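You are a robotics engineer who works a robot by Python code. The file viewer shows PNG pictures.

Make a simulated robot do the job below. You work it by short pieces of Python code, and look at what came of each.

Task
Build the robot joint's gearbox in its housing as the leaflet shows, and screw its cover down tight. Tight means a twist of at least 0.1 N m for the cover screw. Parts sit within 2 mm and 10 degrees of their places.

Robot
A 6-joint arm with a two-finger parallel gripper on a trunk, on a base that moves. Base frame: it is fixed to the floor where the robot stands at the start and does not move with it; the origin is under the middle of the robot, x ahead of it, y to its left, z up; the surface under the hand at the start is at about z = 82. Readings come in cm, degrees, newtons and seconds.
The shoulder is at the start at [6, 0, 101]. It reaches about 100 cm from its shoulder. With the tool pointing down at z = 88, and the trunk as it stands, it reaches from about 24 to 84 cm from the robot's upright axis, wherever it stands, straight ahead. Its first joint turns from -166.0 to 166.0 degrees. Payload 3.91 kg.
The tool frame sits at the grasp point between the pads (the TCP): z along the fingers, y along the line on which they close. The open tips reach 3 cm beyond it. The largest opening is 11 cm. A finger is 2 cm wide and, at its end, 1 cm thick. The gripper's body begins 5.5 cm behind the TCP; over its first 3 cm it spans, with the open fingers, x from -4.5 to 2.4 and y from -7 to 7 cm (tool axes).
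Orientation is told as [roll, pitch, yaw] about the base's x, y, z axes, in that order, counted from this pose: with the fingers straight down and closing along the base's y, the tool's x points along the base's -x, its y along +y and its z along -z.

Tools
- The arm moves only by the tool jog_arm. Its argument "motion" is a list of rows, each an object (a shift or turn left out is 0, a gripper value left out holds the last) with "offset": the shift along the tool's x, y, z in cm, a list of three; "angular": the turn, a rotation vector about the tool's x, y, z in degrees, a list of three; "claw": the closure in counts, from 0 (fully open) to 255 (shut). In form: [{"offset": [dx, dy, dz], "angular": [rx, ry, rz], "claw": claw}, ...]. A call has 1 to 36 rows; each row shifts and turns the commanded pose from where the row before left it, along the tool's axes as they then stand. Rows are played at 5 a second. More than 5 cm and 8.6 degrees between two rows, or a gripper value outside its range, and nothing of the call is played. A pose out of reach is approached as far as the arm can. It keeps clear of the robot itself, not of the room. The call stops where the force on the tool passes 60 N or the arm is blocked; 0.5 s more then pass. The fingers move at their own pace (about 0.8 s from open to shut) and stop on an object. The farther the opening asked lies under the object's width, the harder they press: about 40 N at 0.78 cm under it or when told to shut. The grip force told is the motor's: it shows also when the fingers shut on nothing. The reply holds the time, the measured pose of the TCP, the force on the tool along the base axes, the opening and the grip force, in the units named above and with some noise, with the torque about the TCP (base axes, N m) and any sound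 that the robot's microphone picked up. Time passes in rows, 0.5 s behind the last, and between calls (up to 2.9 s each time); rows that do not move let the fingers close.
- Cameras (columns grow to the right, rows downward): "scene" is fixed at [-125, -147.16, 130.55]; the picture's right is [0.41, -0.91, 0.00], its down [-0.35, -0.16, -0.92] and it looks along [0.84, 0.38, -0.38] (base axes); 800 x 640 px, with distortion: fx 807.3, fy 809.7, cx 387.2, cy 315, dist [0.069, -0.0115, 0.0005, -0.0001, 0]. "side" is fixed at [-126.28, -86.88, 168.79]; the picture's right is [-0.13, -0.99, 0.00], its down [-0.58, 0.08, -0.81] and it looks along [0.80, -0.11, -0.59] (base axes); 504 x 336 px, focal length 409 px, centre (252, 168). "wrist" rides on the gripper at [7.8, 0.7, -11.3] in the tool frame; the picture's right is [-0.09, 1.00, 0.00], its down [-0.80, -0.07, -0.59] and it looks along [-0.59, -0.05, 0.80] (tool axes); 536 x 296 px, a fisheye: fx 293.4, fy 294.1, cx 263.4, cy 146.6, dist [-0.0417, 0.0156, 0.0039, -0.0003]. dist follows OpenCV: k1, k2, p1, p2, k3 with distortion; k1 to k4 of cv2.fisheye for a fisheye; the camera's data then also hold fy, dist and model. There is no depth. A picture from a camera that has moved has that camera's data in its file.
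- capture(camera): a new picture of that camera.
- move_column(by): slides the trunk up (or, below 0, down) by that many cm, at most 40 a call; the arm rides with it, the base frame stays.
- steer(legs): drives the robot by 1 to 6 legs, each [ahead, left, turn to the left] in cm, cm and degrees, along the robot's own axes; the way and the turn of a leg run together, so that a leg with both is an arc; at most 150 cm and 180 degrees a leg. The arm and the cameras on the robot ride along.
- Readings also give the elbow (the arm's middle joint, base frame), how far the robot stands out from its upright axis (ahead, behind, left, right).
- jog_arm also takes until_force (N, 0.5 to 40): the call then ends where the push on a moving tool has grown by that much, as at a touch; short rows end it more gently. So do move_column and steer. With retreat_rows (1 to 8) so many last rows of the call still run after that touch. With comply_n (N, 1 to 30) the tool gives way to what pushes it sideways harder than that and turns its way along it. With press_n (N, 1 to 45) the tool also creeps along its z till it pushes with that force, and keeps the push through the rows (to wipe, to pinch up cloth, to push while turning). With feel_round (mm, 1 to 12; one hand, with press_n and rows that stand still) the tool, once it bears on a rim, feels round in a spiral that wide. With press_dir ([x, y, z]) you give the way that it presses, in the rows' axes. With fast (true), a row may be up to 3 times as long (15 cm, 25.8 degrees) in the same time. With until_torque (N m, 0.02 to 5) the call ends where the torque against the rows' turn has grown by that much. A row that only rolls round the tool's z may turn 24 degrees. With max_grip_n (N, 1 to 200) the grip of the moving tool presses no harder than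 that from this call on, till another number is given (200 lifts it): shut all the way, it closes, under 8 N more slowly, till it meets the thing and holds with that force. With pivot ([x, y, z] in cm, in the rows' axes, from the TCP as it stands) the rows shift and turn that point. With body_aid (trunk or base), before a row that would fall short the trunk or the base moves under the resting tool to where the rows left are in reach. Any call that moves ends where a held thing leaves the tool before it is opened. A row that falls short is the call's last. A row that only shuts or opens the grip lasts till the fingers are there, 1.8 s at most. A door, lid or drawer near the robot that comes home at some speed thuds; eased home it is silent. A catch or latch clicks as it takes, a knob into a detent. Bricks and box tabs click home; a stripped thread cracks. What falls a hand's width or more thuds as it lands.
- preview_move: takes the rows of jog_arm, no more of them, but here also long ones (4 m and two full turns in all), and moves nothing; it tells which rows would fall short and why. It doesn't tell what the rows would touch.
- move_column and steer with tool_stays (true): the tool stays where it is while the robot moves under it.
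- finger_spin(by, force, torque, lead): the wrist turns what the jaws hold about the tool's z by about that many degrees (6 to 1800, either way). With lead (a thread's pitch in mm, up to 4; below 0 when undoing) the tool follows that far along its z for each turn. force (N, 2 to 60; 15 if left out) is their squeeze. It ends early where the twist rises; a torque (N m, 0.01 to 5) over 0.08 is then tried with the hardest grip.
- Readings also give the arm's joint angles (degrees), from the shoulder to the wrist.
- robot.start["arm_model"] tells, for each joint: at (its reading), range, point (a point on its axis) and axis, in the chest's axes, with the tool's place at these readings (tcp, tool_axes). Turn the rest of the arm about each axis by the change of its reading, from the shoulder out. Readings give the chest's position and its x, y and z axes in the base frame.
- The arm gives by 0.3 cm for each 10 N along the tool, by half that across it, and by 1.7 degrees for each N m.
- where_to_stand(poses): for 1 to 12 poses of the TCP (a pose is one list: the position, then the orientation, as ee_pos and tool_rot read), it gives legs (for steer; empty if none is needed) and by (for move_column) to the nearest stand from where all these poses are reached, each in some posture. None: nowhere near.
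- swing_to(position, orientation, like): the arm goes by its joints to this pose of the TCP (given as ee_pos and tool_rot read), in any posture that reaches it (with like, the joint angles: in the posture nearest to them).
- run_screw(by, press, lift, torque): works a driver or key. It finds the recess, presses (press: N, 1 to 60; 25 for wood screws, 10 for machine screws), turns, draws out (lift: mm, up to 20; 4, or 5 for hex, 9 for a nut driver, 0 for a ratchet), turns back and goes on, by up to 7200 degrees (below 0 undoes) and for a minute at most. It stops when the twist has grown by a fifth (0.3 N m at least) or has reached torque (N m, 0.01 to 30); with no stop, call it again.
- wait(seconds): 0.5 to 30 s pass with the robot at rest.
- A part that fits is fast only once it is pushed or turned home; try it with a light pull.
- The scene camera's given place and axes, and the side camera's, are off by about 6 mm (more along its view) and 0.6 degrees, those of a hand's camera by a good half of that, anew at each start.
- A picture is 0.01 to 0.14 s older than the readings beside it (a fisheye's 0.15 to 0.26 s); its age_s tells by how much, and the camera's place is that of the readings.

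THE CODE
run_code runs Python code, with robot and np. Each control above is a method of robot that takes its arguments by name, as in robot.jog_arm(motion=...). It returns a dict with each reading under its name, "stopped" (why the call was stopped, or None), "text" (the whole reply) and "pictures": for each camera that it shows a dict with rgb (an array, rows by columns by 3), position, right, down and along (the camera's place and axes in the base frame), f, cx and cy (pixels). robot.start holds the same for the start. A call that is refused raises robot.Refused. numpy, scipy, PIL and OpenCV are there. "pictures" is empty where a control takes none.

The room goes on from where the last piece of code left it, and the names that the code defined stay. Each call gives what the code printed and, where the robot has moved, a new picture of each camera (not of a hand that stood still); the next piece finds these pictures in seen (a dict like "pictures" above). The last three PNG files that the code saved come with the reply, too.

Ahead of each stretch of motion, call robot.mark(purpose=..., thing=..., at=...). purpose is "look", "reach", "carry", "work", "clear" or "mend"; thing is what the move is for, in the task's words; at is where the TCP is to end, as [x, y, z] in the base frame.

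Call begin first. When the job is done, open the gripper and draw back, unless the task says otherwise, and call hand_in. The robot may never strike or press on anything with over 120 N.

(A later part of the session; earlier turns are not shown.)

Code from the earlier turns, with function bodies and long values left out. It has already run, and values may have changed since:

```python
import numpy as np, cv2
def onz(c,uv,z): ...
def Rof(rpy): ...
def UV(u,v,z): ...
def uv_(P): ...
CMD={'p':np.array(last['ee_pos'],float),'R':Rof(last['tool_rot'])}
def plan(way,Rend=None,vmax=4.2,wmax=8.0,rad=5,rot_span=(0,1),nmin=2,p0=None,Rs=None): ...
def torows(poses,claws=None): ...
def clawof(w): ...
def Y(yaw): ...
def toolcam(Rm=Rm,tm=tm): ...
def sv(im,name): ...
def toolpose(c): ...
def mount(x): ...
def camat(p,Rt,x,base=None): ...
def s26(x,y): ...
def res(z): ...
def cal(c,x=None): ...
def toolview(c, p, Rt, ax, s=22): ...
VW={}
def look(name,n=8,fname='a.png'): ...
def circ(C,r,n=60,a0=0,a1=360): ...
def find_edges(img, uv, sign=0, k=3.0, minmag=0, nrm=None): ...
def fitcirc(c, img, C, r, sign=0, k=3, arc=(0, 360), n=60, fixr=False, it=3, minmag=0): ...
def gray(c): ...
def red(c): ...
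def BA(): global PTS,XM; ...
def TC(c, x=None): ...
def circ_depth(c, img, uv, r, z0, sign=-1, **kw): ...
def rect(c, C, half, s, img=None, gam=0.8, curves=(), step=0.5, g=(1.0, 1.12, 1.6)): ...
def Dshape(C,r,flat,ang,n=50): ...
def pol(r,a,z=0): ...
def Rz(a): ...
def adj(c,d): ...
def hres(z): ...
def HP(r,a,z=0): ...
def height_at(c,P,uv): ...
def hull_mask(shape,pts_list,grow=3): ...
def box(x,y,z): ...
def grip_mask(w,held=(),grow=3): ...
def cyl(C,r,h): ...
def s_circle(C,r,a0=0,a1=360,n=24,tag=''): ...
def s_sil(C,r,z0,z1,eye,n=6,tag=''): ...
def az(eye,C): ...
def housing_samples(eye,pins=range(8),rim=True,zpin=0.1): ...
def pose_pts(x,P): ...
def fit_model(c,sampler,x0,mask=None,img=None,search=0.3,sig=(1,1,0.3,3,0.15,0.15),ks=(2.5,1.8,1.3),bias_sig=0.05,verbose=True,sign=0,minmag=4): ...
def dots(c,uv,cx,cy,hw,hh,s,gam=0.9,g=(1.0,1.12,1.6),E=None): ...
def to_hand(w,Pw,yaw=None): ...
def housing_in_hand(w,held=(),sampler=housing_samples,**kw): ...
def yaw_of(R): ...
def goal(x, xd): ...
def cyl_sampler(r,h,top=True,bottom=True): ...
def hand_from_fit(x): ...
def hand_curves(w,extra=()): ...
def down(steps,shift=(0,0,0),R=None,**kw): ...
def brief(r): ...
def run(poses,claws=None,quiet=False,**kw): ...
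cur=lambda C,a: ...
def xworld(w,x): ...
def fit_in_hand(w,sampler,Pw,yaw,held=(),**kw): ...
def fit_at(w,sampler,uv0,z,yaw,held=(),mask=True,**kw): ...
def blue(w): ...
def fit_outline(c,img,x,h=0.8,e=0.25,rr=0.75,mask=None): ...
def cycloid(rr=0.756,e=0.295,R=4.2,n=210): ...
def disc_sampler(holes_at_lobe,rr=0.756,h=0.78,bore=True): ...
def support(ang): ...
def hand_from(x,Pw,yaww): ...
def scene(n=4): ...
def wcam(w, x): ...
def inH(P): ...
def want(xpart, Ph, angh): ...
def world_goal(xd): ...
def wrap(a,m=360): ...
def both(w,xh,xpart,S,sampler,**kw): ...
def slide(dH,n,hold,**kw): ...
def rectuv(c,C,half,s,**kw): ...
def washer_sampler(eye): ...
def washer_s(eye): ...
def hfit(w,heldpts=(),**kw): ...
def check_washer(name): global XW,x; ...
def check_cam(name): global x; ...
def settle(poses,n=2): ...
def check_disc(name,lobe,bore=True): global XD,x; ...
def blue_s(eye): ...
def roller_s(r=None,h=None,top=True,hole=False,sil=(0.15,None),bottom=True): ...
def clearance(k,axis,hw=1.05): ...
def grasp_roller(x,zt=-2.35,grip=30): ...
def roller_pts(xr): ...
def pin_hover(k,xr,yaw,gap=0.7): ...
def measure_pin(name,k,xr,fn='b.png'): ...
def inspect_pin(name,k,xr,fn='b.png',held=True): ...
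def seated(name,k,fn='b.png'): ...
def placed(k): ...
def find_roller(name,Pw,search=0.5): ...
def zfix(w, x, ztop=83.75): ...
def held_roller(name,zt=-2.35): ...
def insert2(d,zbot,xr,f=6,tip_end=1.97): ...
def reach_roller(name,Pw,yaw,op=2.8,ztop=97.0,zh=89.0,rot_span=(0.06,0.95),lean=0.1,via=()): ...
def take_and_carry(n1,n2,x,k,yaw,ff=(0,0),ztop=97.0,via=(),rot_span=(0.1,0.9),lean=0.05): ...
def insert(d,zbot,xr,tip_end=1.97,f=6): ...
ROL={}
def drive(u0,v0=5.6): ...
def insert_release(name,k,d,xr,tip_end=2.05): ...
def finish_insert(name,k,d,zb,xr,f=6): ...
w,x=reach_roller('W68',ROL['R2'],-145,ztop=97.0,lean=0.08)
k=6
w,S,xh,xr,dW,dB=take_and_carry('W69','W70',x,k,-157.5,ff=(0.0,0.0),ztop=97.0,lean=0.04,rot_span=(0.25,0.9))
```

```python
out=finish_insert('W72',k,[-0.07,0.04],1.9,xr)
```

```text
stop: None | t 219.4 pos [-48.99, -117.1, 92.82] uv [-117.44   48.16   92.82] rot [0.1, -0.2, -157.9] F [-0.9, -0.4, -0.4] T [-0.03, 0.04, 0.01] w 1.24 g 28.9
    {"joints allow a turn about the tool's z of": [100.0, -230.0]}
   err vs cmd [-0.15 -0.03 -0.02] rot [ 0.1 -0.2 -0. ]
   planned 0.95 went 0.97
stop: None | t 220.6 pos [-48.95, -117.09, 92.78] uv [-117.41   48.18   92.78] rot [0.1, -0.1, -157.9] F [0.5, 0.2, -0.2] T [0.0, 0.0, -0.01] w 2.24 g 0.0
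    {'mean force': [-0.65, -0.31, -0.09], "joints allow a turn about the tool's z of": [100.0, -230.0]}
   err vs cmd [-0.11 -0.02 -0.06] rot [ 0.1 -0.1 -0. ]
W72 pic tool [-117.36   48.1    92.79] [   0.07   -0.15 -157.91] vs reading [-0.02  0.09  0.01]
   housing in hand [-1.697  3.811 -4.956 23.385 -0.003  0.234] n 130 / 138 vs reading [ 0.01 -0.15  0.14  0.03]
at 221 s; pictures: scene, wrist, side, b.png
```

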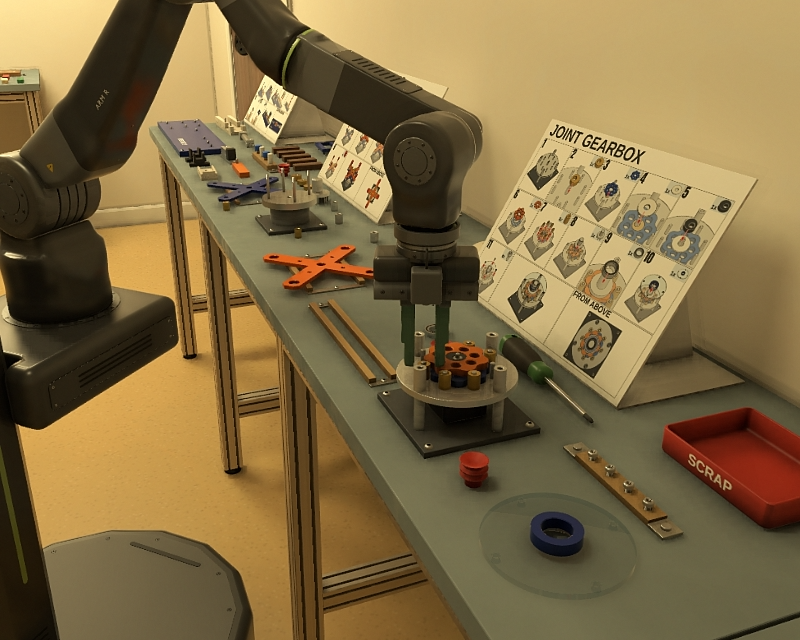

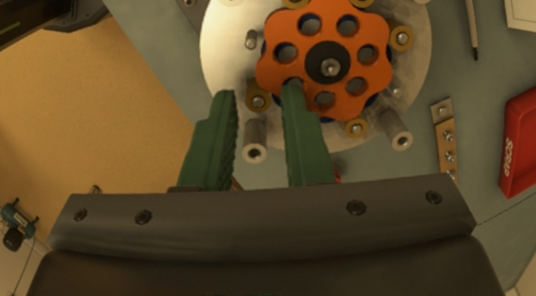

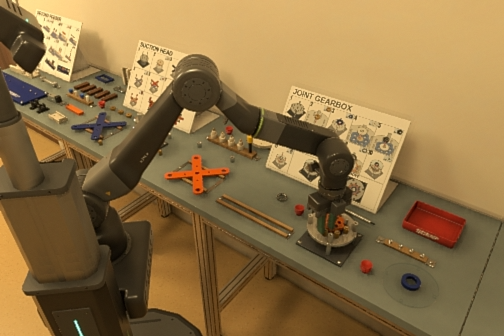

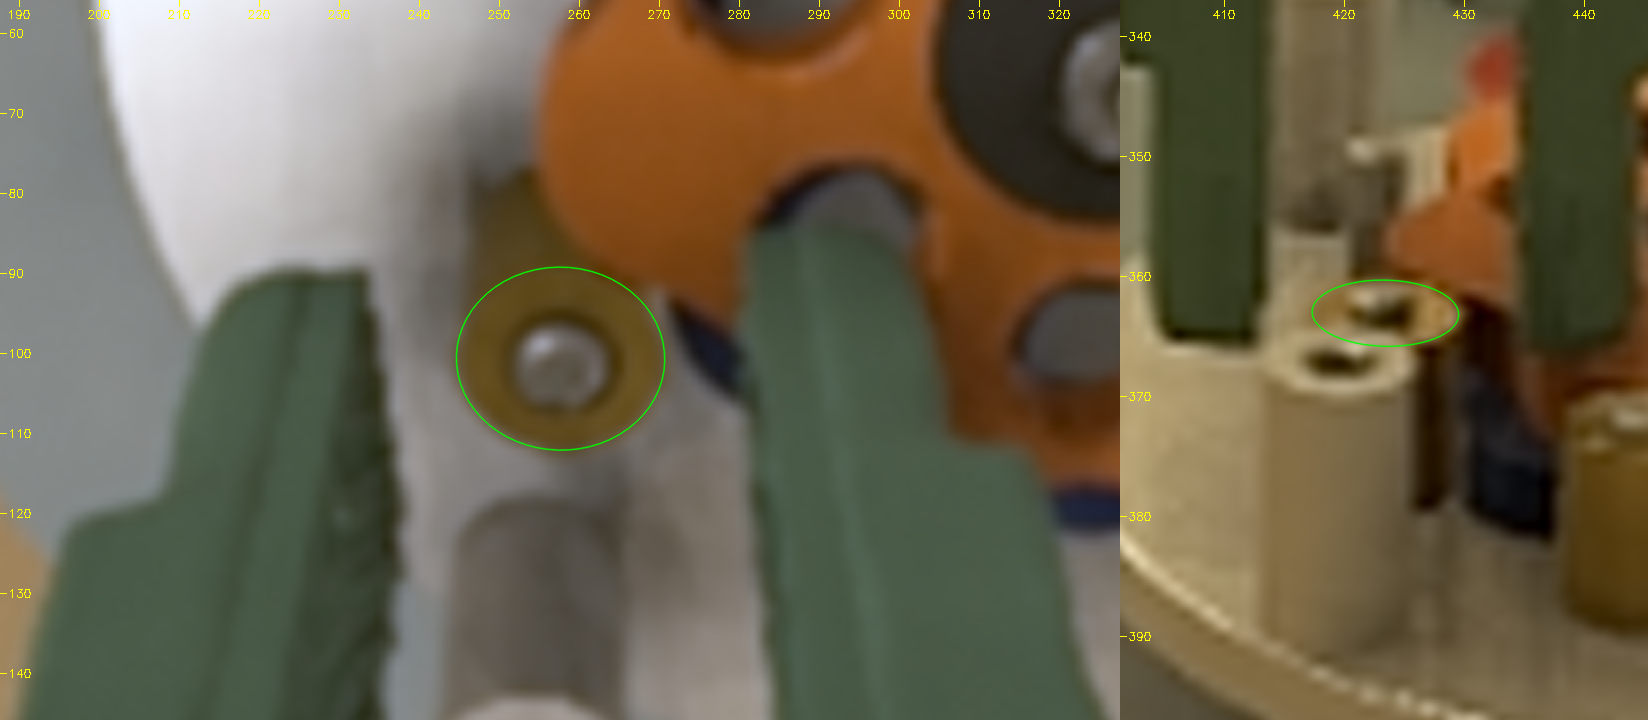

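```python
placed(6)
CMD['R']=Rof([0.1,-0.12,-157.9])
w,x=reach_roller('W73',ROL['R4'],-152,ztop=97.0,lean=0.08)
```

```text
stop: None | t 226.2 pos [5.5, -68.93, 88.88] uv [-44.85  52.63  88.88] rot [0.1, 0.1, -152.1] F [0.0, -0.3, -0.3] T [-0.01, 0.02, -0.01] w 2.87 g 0.1
    {'mean force': [-0.13, 0.09, -0.17], "joints allow a turn about the tool's z of": [30.0, -310.0]}
   err vs cmd [-0.22  0.16 -0.12] rot [ 0.1  0.1 -0.1]
W73 pic tool [-44.73  52.67  88.97] [   0.02    0.1  -152.14] vs reading [0.12 0.06 0.09]
fit [ -0.033   0.255  -5.216 152.144  -0.012  -0.102] sd [0.024 0.006 0.05  1.   ] {'bot': 0.002, 'sil': 0.001, 'top': 0.025} n 58 / 64 med 0.09
   -> world [-44.76  52.93  83.75] 0.0
[-0.041  0.256 -5.199  0.   ]
at 226 s; pictures: scene, wrist, side, b.png
```

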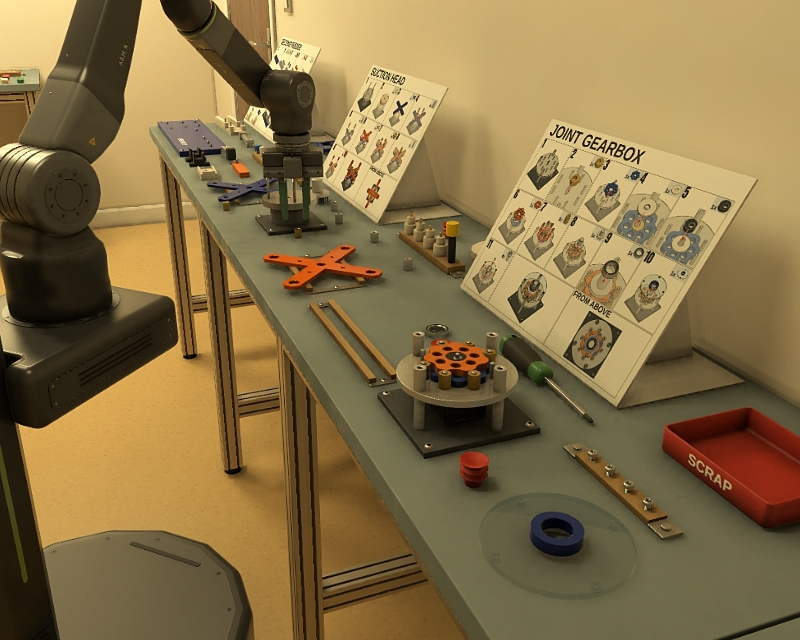

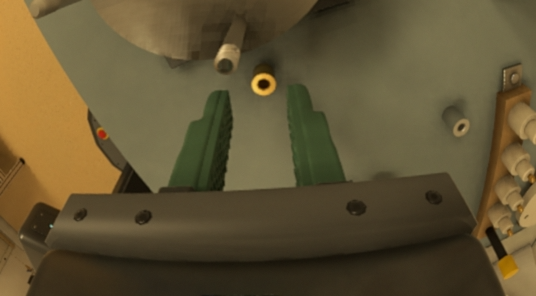

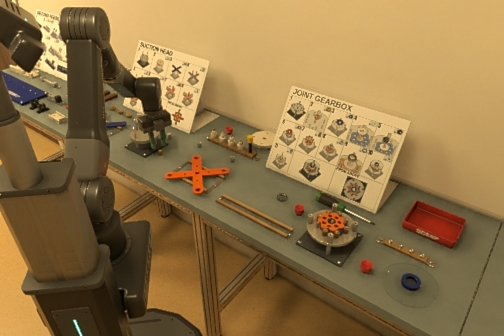

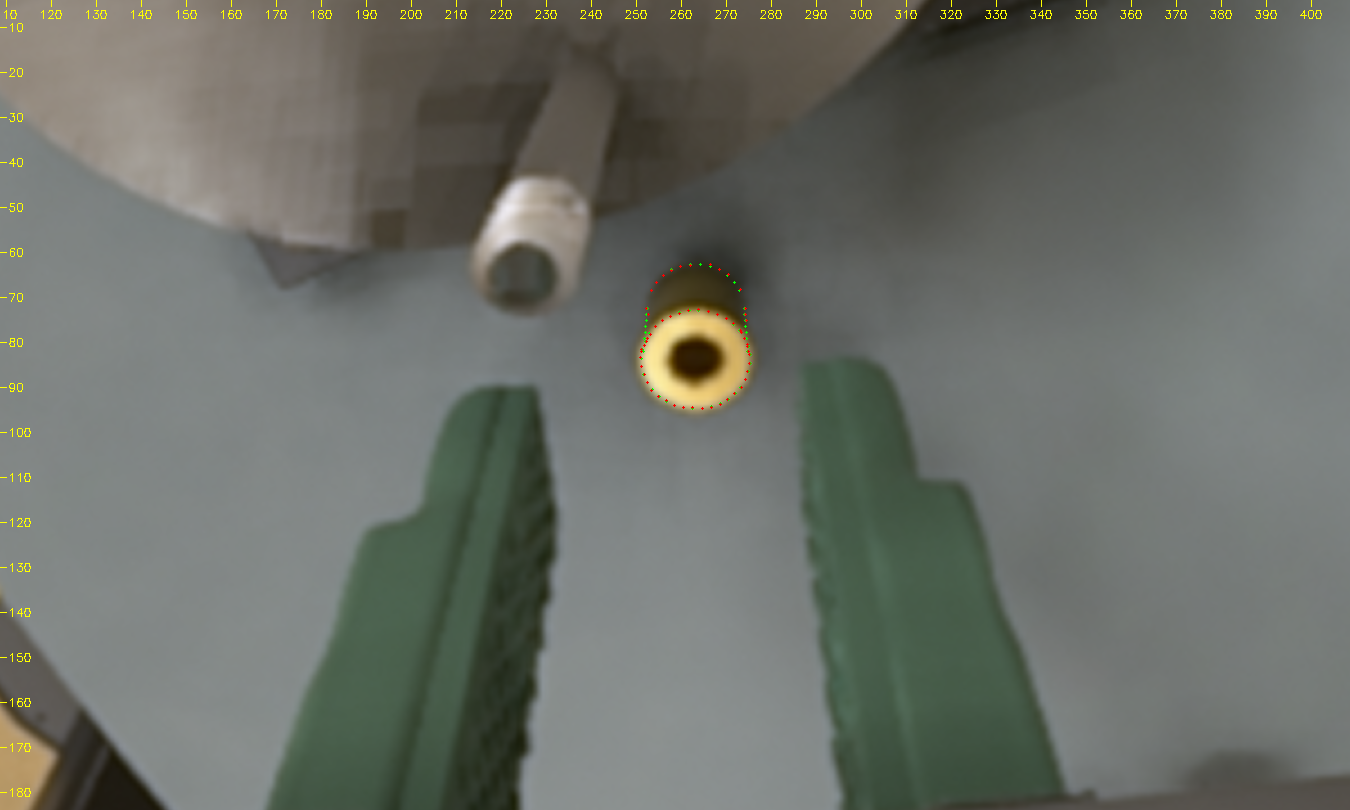

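```python
k=1
w,S,xh,xr,dW,dB=take_and_carry('W74','W75',x,k,-157.5,ff=(0.0,0.15),ztop=97.0,lean=0.04,rot_span=(0.25,0.9))
```

```text
stop: None | t 228.3 pos [5.63, -69.02, 86.1] uv [-44.82  52.79  86.1 ] rot [-0.3, -0.1, -151.5] F [-0.2, 0.0, 1.3] T [0.07, 0.01, 0.01] w 1.28 g 27.2
    {'mean force': [-0.2, 0.05, 0.38], "joints allow a turn about the tool's z of": [30.0, -310.0]}
   err vs cmd [-0.25  0.27 -0.05] rot [-0.3 -0.1  0.5]
W74 pic tool [-44.78  52.83  86.12] [  -0.25   -0.11 -151.5 ] vs reading [ 0.06 -0.    0.02]
fit [-0.174  0.005 -2.349 -0.001 -0.006 -0.001] sd [0.018 0.012 0.03  1.   ] {'bot': 0.0, 'sil': 0.02, 'top': 0.016} n 31 / 36 med 0.07
stop: None | t 234.2 pos [-45.89, -124.36, 94.22] uv [-120.38   55.49   94.22] rot [0.0, -0.1, -157.1] F [0.0, -0.5, 0.5] T [0.0, 0.0, -0.04] w 1.28 g 28.1
    {'mean force': [-0.17, -0.09, -0.2], "joints allow a turn about the tool's z of": [100.0, -240.0]}
   err vs cmd [ 0.05  0.04 -0.12] rot [ 0.  -0.1  0.4]
W75 pic tool [-120.27   55.5    94.23] [   0.11   -0.01 -157.09] vs reading [0.09 0.07 0.01]
fit [-0.183 -0.005 -2.347 -0.    -0.004  0.004] sd [0.018 0.013 0.03  1.   ] {'bot': 0.006, 'sil': 0.01, 'top': -0.005} n 31 / 37 med 0.04
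   housing in hand [-1.901 -3.994 -6.433 22.536  0.038  0.069] n 111 / 119 vs reading [-0.35 -0.02  0.1   0.  ]
   hand tilt vs housing [0.04 0.07]
fit [ -46.194 -124.43    91.776   -0.      -0.003   -0.001] sd [0.081 0.028 0.03  1.   ] {'bot': -0.001, 'sil': -0.017} n 18 / 28 med 0.08
   bottom minus pin: wrist only [0.143 0.06  2.285] both [0.179 0.027 2.185] [array([-0.2, -0. ]), array([ 0.1, -0. ])]
at 234 s; pictures: scene, wrist, side, a.png, b.png
```

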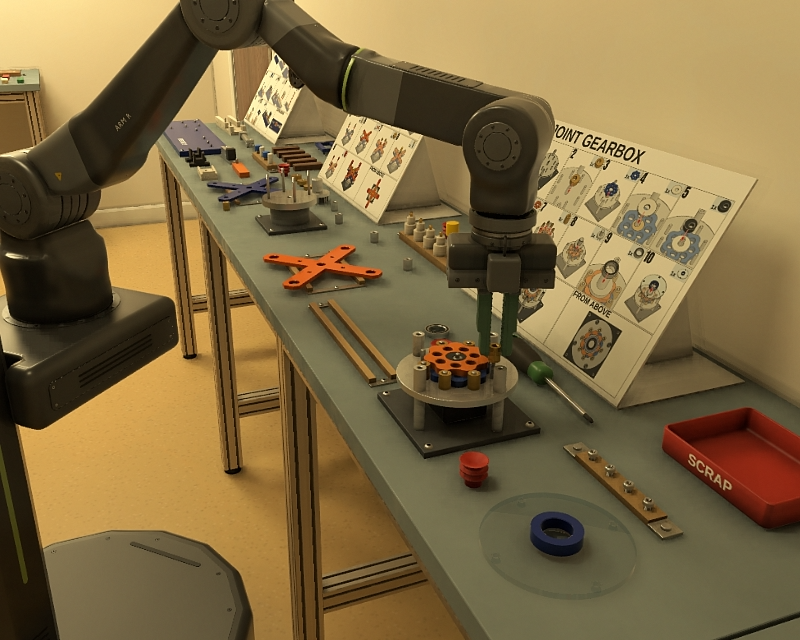

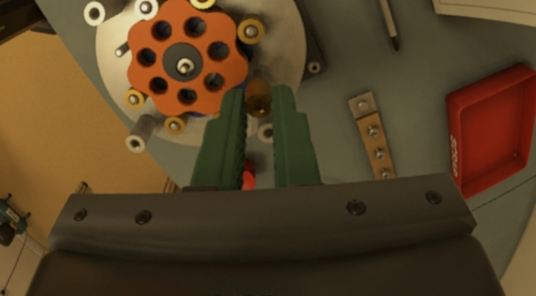

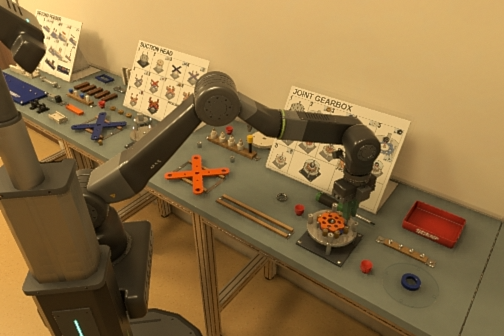

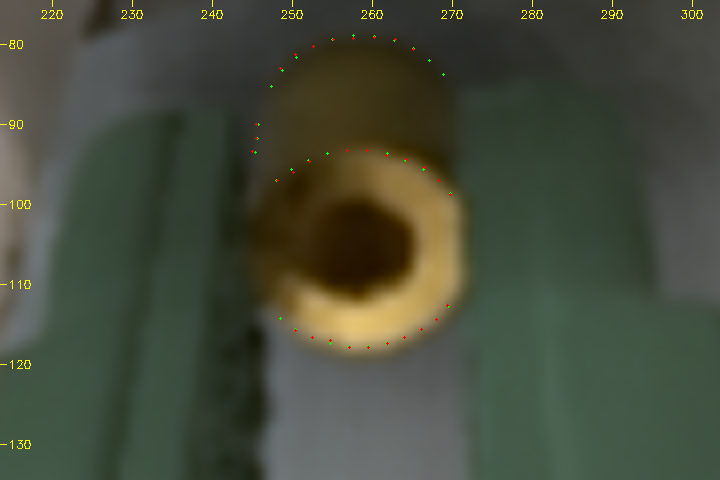

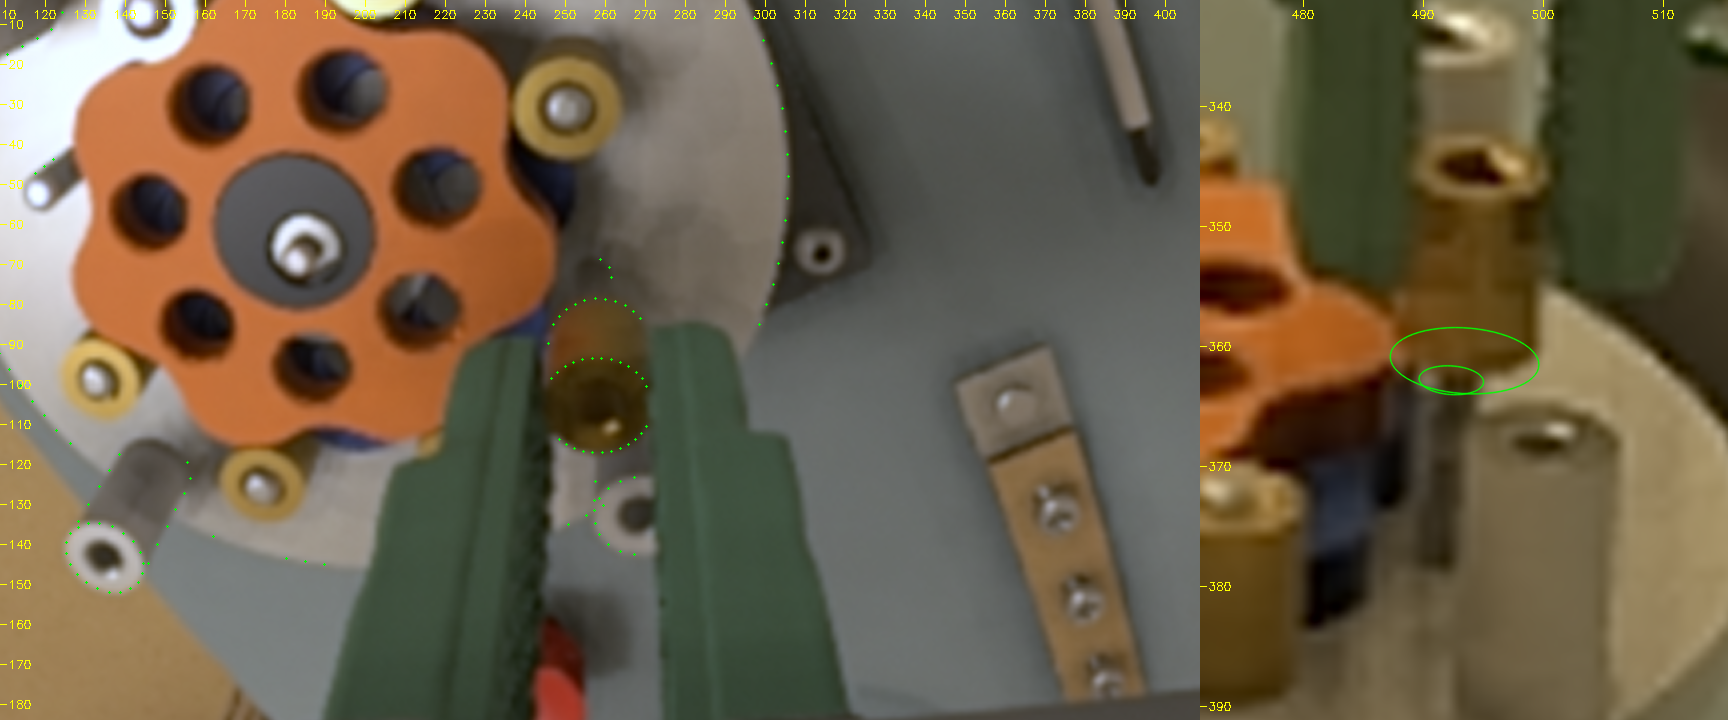

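```python
out=insert_release('W76',k,np.array([0.125,0.045,2.28]),xr)
```

```text
stop: None | t 236.1 pos [-45.98, -124.28, 92.79] uv [-120.39   55.37   92.79] rot [0.1, -0.2, -157.1] F [-2.2, -2.1, -0.2] T [-0.04, 0.1, -0.01] w 1.28 g 28.0
    {"joints allow a turn about the tool's z of": [100.0, -240.0]}
   err vs cmd [-0.1   0.   -0.21] rot [ 0.1 -0.2  0.4]
   planned 1.34 went 1.55
stop: None | t 237.3 pos [-45.91, -124.21, 92.85] uv [-120.29   55.37   92.85] rot [0.0, 0.1, -157.2] F [0.2, -1.1, -0.5] T [0.01, -0.03, 0.03] w 2.29 g 0.0
    {'mean force': [-1.05, -0.34, -0.1], "joints allow a turn about the tool's z of": [100.0, -240.0]}
   err vs cmd [-0.03  0.07 -0.15] rot [0.  0.1 0.3]
W76 pic tool [-120.17   55.36   92.89] [  -0.05    0.07 -157.03] vs reading [0.08 0.1  0.04]
   housing in hand [-1.638 -3.906 -5.142 22.561  0.161 -0.058] n 133 / 140 vs reading [-0.13 -0.12  0.06  0.08]
at 237 s; pictures: scene, wrist, side, b.png
```

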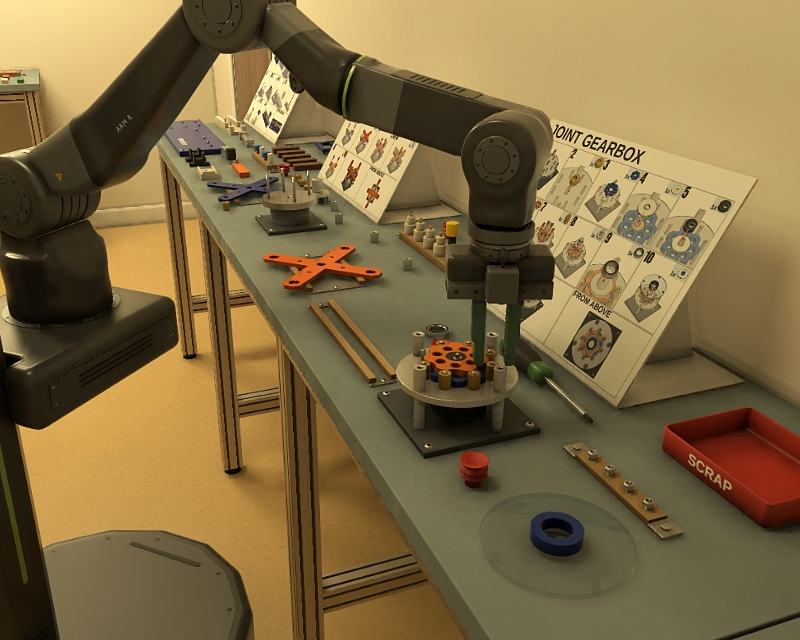

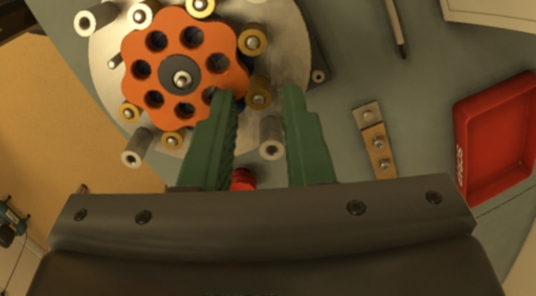

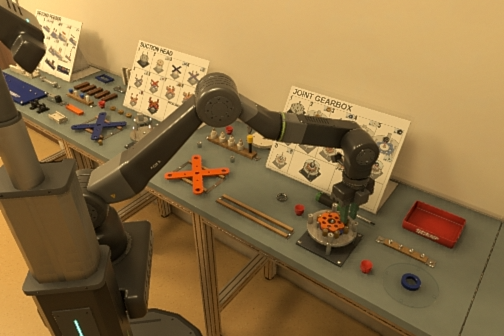

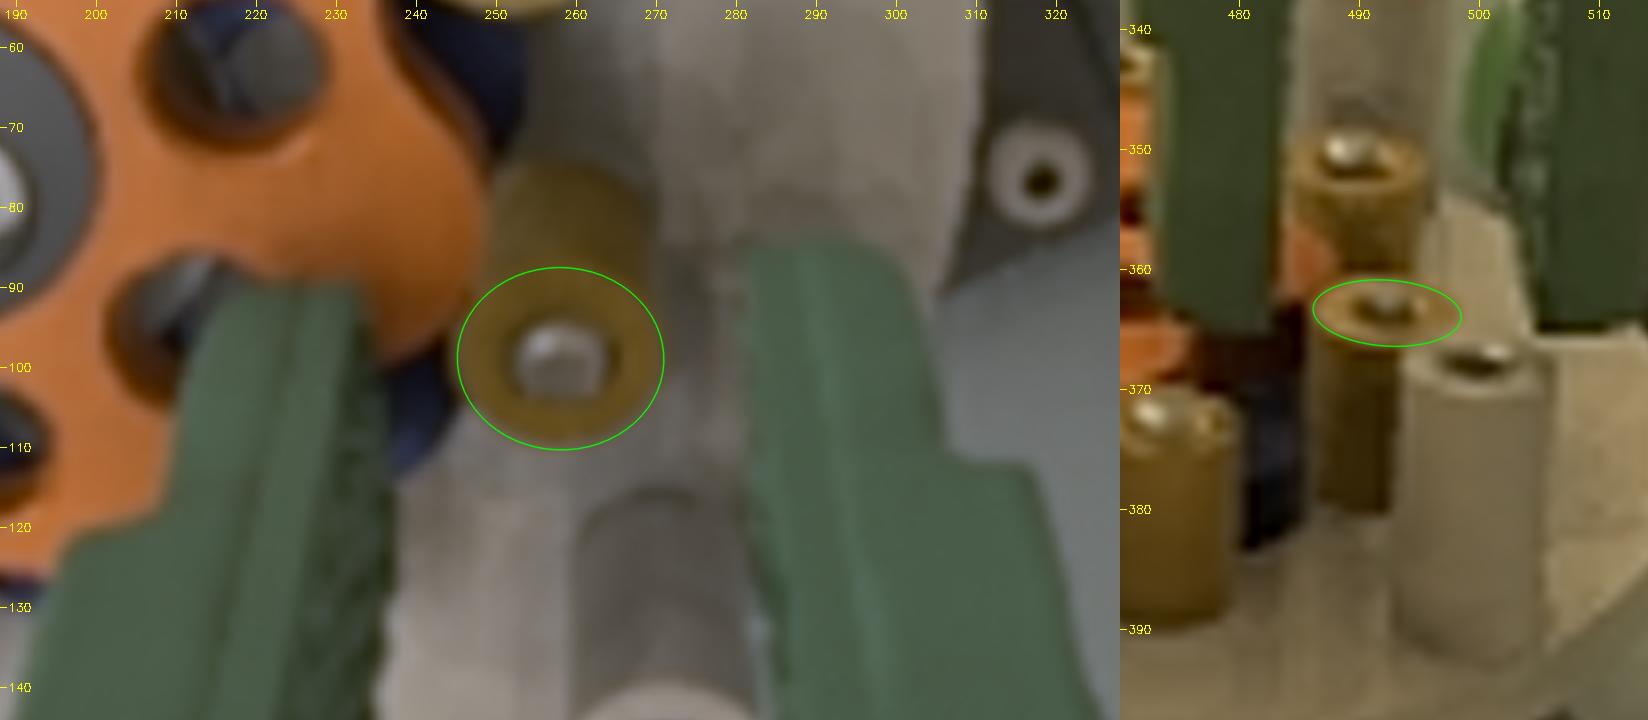

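```python
placed(1)
w=VW['W10']; cw=cal(w)
print('R1',uv_(onz(cw,(219/2.6,382/2.6),83.75)))
for px in [(180,372),(187,385),(182,403),(170,408)]: print('cross tip',uv_(onz(cw,np.array(px)/2.6,83.4)))
print('rail',uv_(onz(cw,np.array((176,340))/2.6,82.3)))
CMD['R']=Rof([0.05,0.0,-157.1])
Pw=ROL['R1']; p0=CMD['p']
P=settle(plan([np.r_[p0[:2],98],np.r_[Pw[:2]*0.95+p0[:2]*0.05,97.5],np.r_[Pw[:2],86.0]],Y(-135),rad=3.5))
print(len(P),robot.preview_move(motion=torows(P[:36]))['text'])
```

```text
R1 [-20.97  43.57  83.75]
cross tip [-18.17  44.73  83.4 ]
cross tip [-18.07  43.8   83.4 ]
cross tip [-16.74  42.75  83.4 ]
cross tip [-15.48  42.66  83.4 ]
rail [-18.17  46.23  82.3 ]
32 every row is in reach
at 237 s; pictures: scene, wrist, side
```

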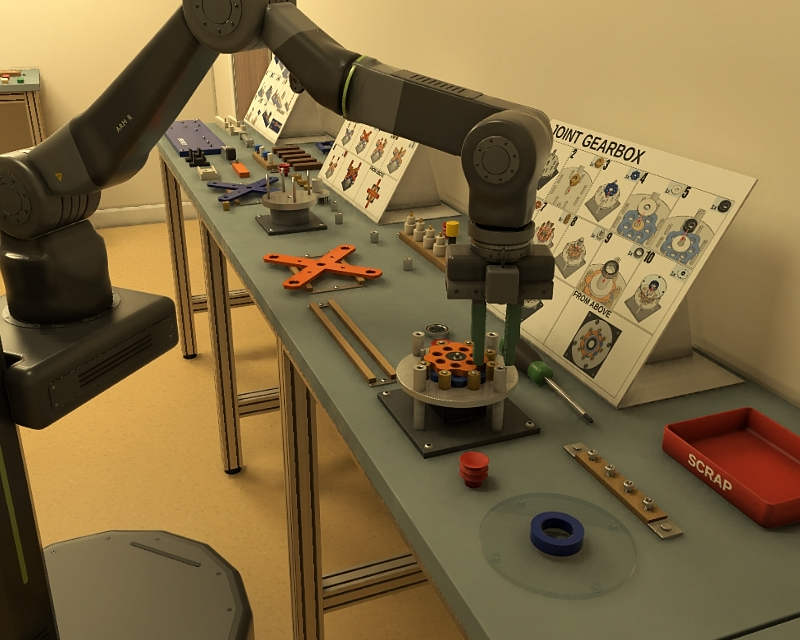

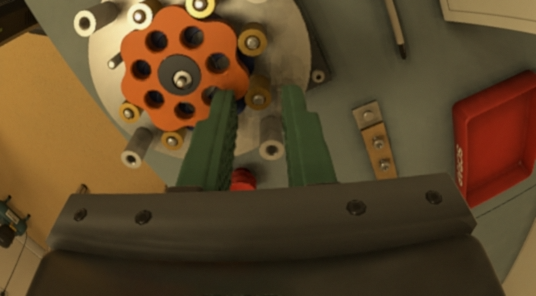

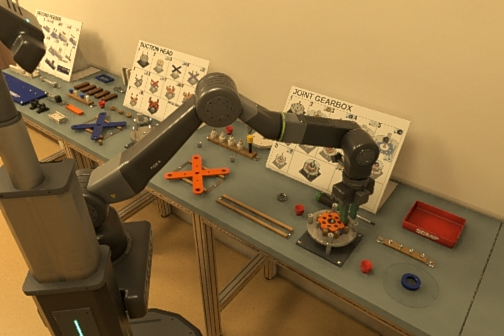

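```python
ROL['R1']=UV(-20.7,43.55,83.75)
w,x=reach_roller('W77',ROL['R1'],-135,ztop=98.0,lean=0.05)
```

```text
stop: None | t 244.4 pos [16.37, -45.44, 89.07] uv [-20.56  43.71  89.07] rot [0.1, 0.1, -135.1] F [-0.7, 0.0, 0.3] T [0.01, -0.02, -0.02] w 2.78 g 0.1
    {'mean force': [0.36, 0.14, -0.17], "joints allow a turn about the tool's z of": [20.0, -320.0]}
   err vs cmd [ 0.21 -0.01  0.07] rot [ 0.1  0.1 -0.1]
W77 pic tool [-20.54  43.66  89.13] [   0.26    0.09 -135.21] vs reading [-0.02  0.05  0.06]
fit [  0.193  -0.288  -5.381 135.207  -0.259  -0.093] sd [0.024 0.006 0.05  1.   ] {'bot': 0.001, 'sil': -0.012, 'top': 0.017} n 59 / 64 med 0.08
   -> world [-20.72  43.4   83.75] 0.0
[ 0.163 -0.283 -5.318  0.   ]
at 244 s; pictures: scene, wrist, side, b.png
```

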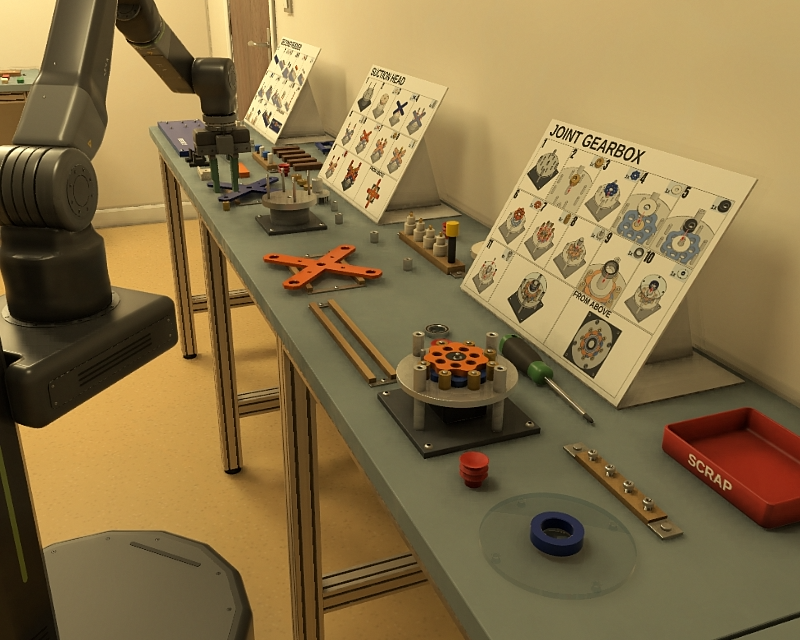

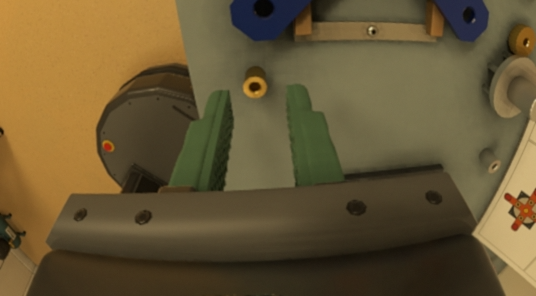

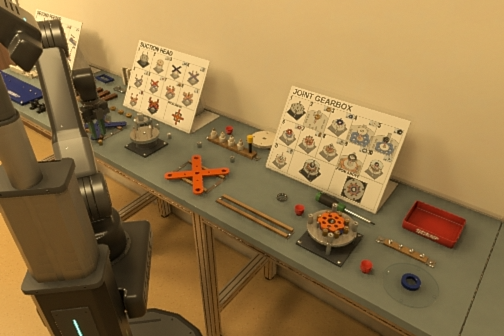

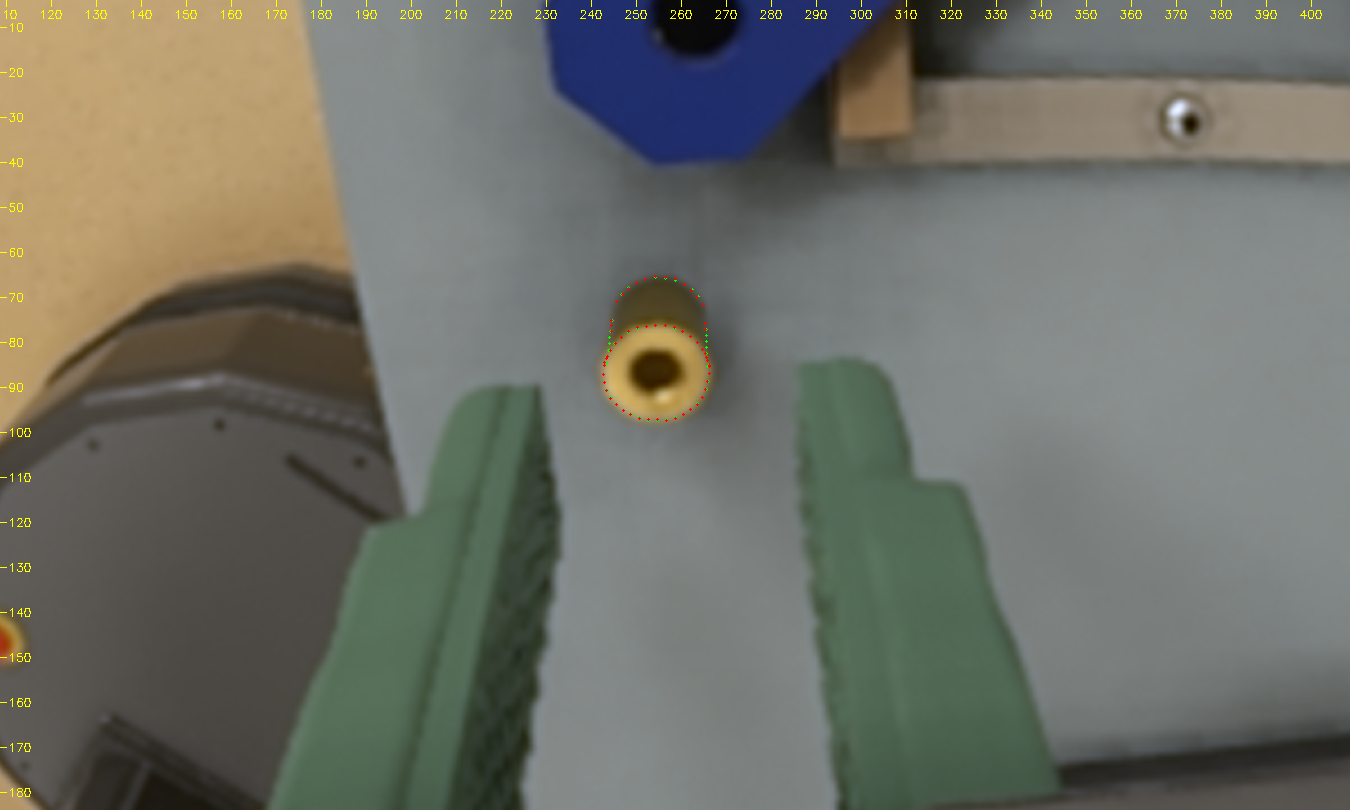

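```python
k=5
w,S,xh,xr,dW,dB=take_and_carry('W78','W79',x,k,-157.5,ff=(-0.05,0.1),ztop=98.0,lean=0.02,rot_span=(0.25,0.9))
```

```text
stop: None | t 246.2 pos [16.12, -45.29, 86.03] uv [-20.63  43.42  86.03] rot [0.1, -0.2, -135.1] F [-0.5, -0.8, 0.3] T [0.01, 0.01, -0.01] w 1.27 g 27.3
    {'mean force': [-0.02, 0.45, 0.01], "joints allow a turn about the tool's z of": [20.0, -320.0]}
   err vs cmd [ 0.28  0.06 -0.  ] rot [ 0.1 -0.2 -0.1]
W78 pic tool [-20.54  43.41  86.08] [   0.1    -0.15 -135.22] vs reading [0.05 0.07 0.05]
fit [ 0.027 -0.006 -2.347 -0.    -0.002  0.005] sd [0.019 0.011 0.03  1.   ] {'bot': 0.012, 'sil': 0.019, 'top': 0.015} n 33 / 36 med 0.06
stop: None | t 253.2 pos [-45.7, -115.92, 94.24] uv [-114.28   49.65   94.24] rot [0.1, 0.1, -157.4] F [0.2, -0.1, -0.9] T [-0.01, 0.0, 0.0] w 1.27 g 27.2
    {'mean force': [0.31, -0.07, -0.22], "joints allow a turn about the tool's z of": [100.0, -240.0]}
   err vs cmd [ 0.11 -0.05 -0.1 ] rot [0.1 0.1 0.1]
W79 pic tool [-114.22   49.84   94.32] [   0.02    0.15 -157.49] vs reading [ 0.18 -0.09  0.08]
fit [ 0.024 -0.005 -2.345 -0.    -0.006  0.004] sd [0.018 0.01  0.03  1.   ] {'bot': 0.008, 'sil': 0.005, 'top': -0.006} n 36 / 38 med 0.07
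   housing in hand [ 1.613  3.609 -6.456 22.902 -0.059 -0.099] n 136 / 153 vs reading [-0.31  0.04  0.17 -0.03]
   hand tilt vs housing [-0.06 -0.1 ]
fit [ -45.493 -115.907   91.802   -0.      -0.001   -0.   ] sd [0.072 0.03  0.03  1.   ] {'bot': 0.0, 'sil': -0.027} n 26 / 28 med 0.11
   bottom minus pin: wrist only [0.104 0.253 2.31 ] both [0.027 0.267 2.464] [array([-0.5,  0. ]), array([ 0.2, -0. ])]
at 253 s; pictures: scene, wrist, side, a.png, b.png
```

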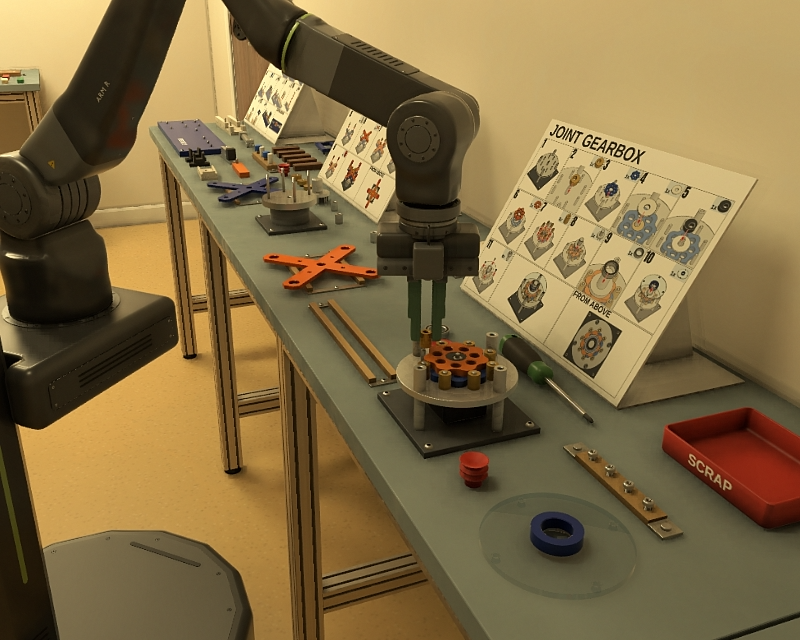

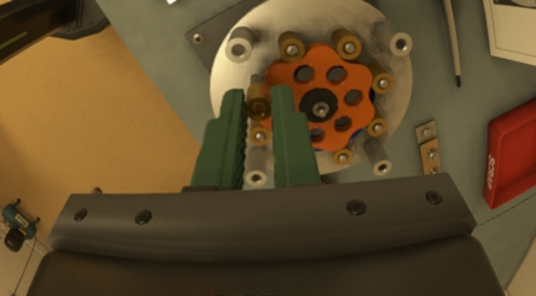

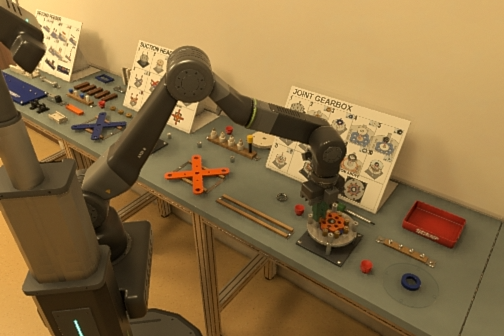

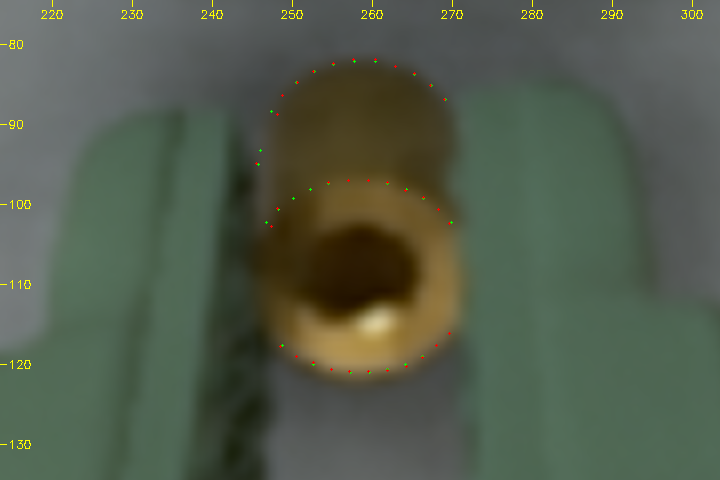

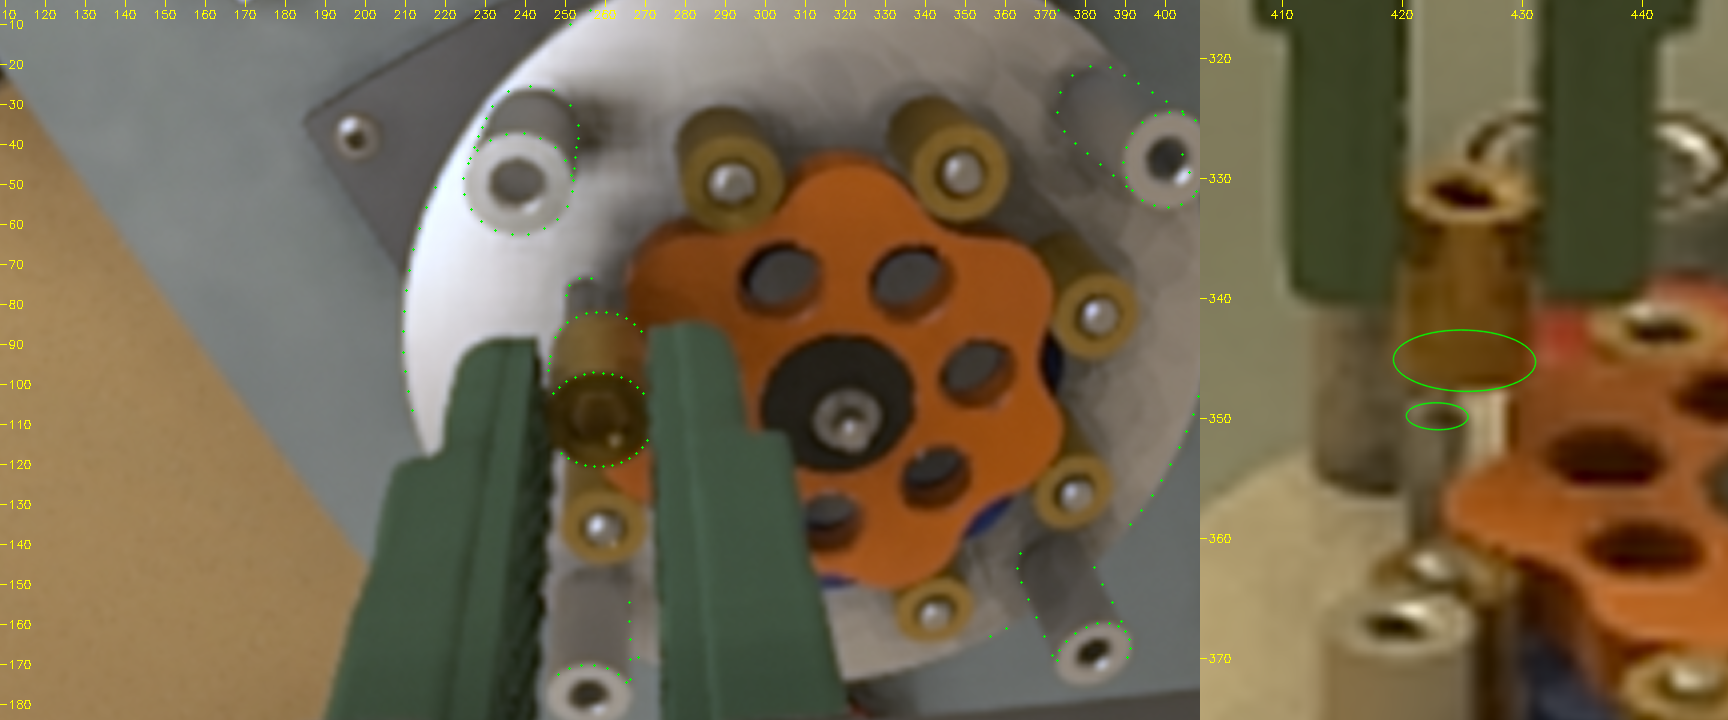

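```python
out=insert_release('W80',k,np.array([0.06,0.235,2.34]),xr)
```

```text
stop: stopped in row 7: the force on the tool changed by as much as was asked; the commanded pose now lies on the row's line, as far along as the tool got | t 255.2 pos [-45.95, -115.66, 93.72] uv [-114.28   49.29   93.72] rot [0.2, 0.0, -157.4] F [-0.3, -0.5, -0.2] T [0.04, -0.03, 0.0] w 1.27 g 27.1
    {"joints allow a turn about the tool's z of": [100.0, -240.0], 'stopped in row 7': "the force on the tool changed by as much as was asked; the commanded pose now lies on the row's line, as far along as the tool got"}
   planned 1.4 went 0.62
NOT THROUGH
W80 pic tool [-114.21   49.4    93.8 ] [   0.1    -0.05 -157.5 ] vs reading [ 0.12 -0.03  0.08]
fit [ 0.019  0.001 -2.346  0.    -0.003 -0.003] sd [0.018 0.011 0.03  1.   ] {'bot': -0.006, 'sil': 0.001, 'top': -0.002} n 31 / 38 med 0.06
   housing in hand [ 1.63   3.93  -5.97  22.863 -0.147  0.107] n 119 / 140 vs reading [-0.11 -0.04  0.14 -0.08]
   bottom minus pin [-0.05  -0.031  1.81 ] tips 2.92
at 255 s; pictures: scene, wrist, side, b.png
```

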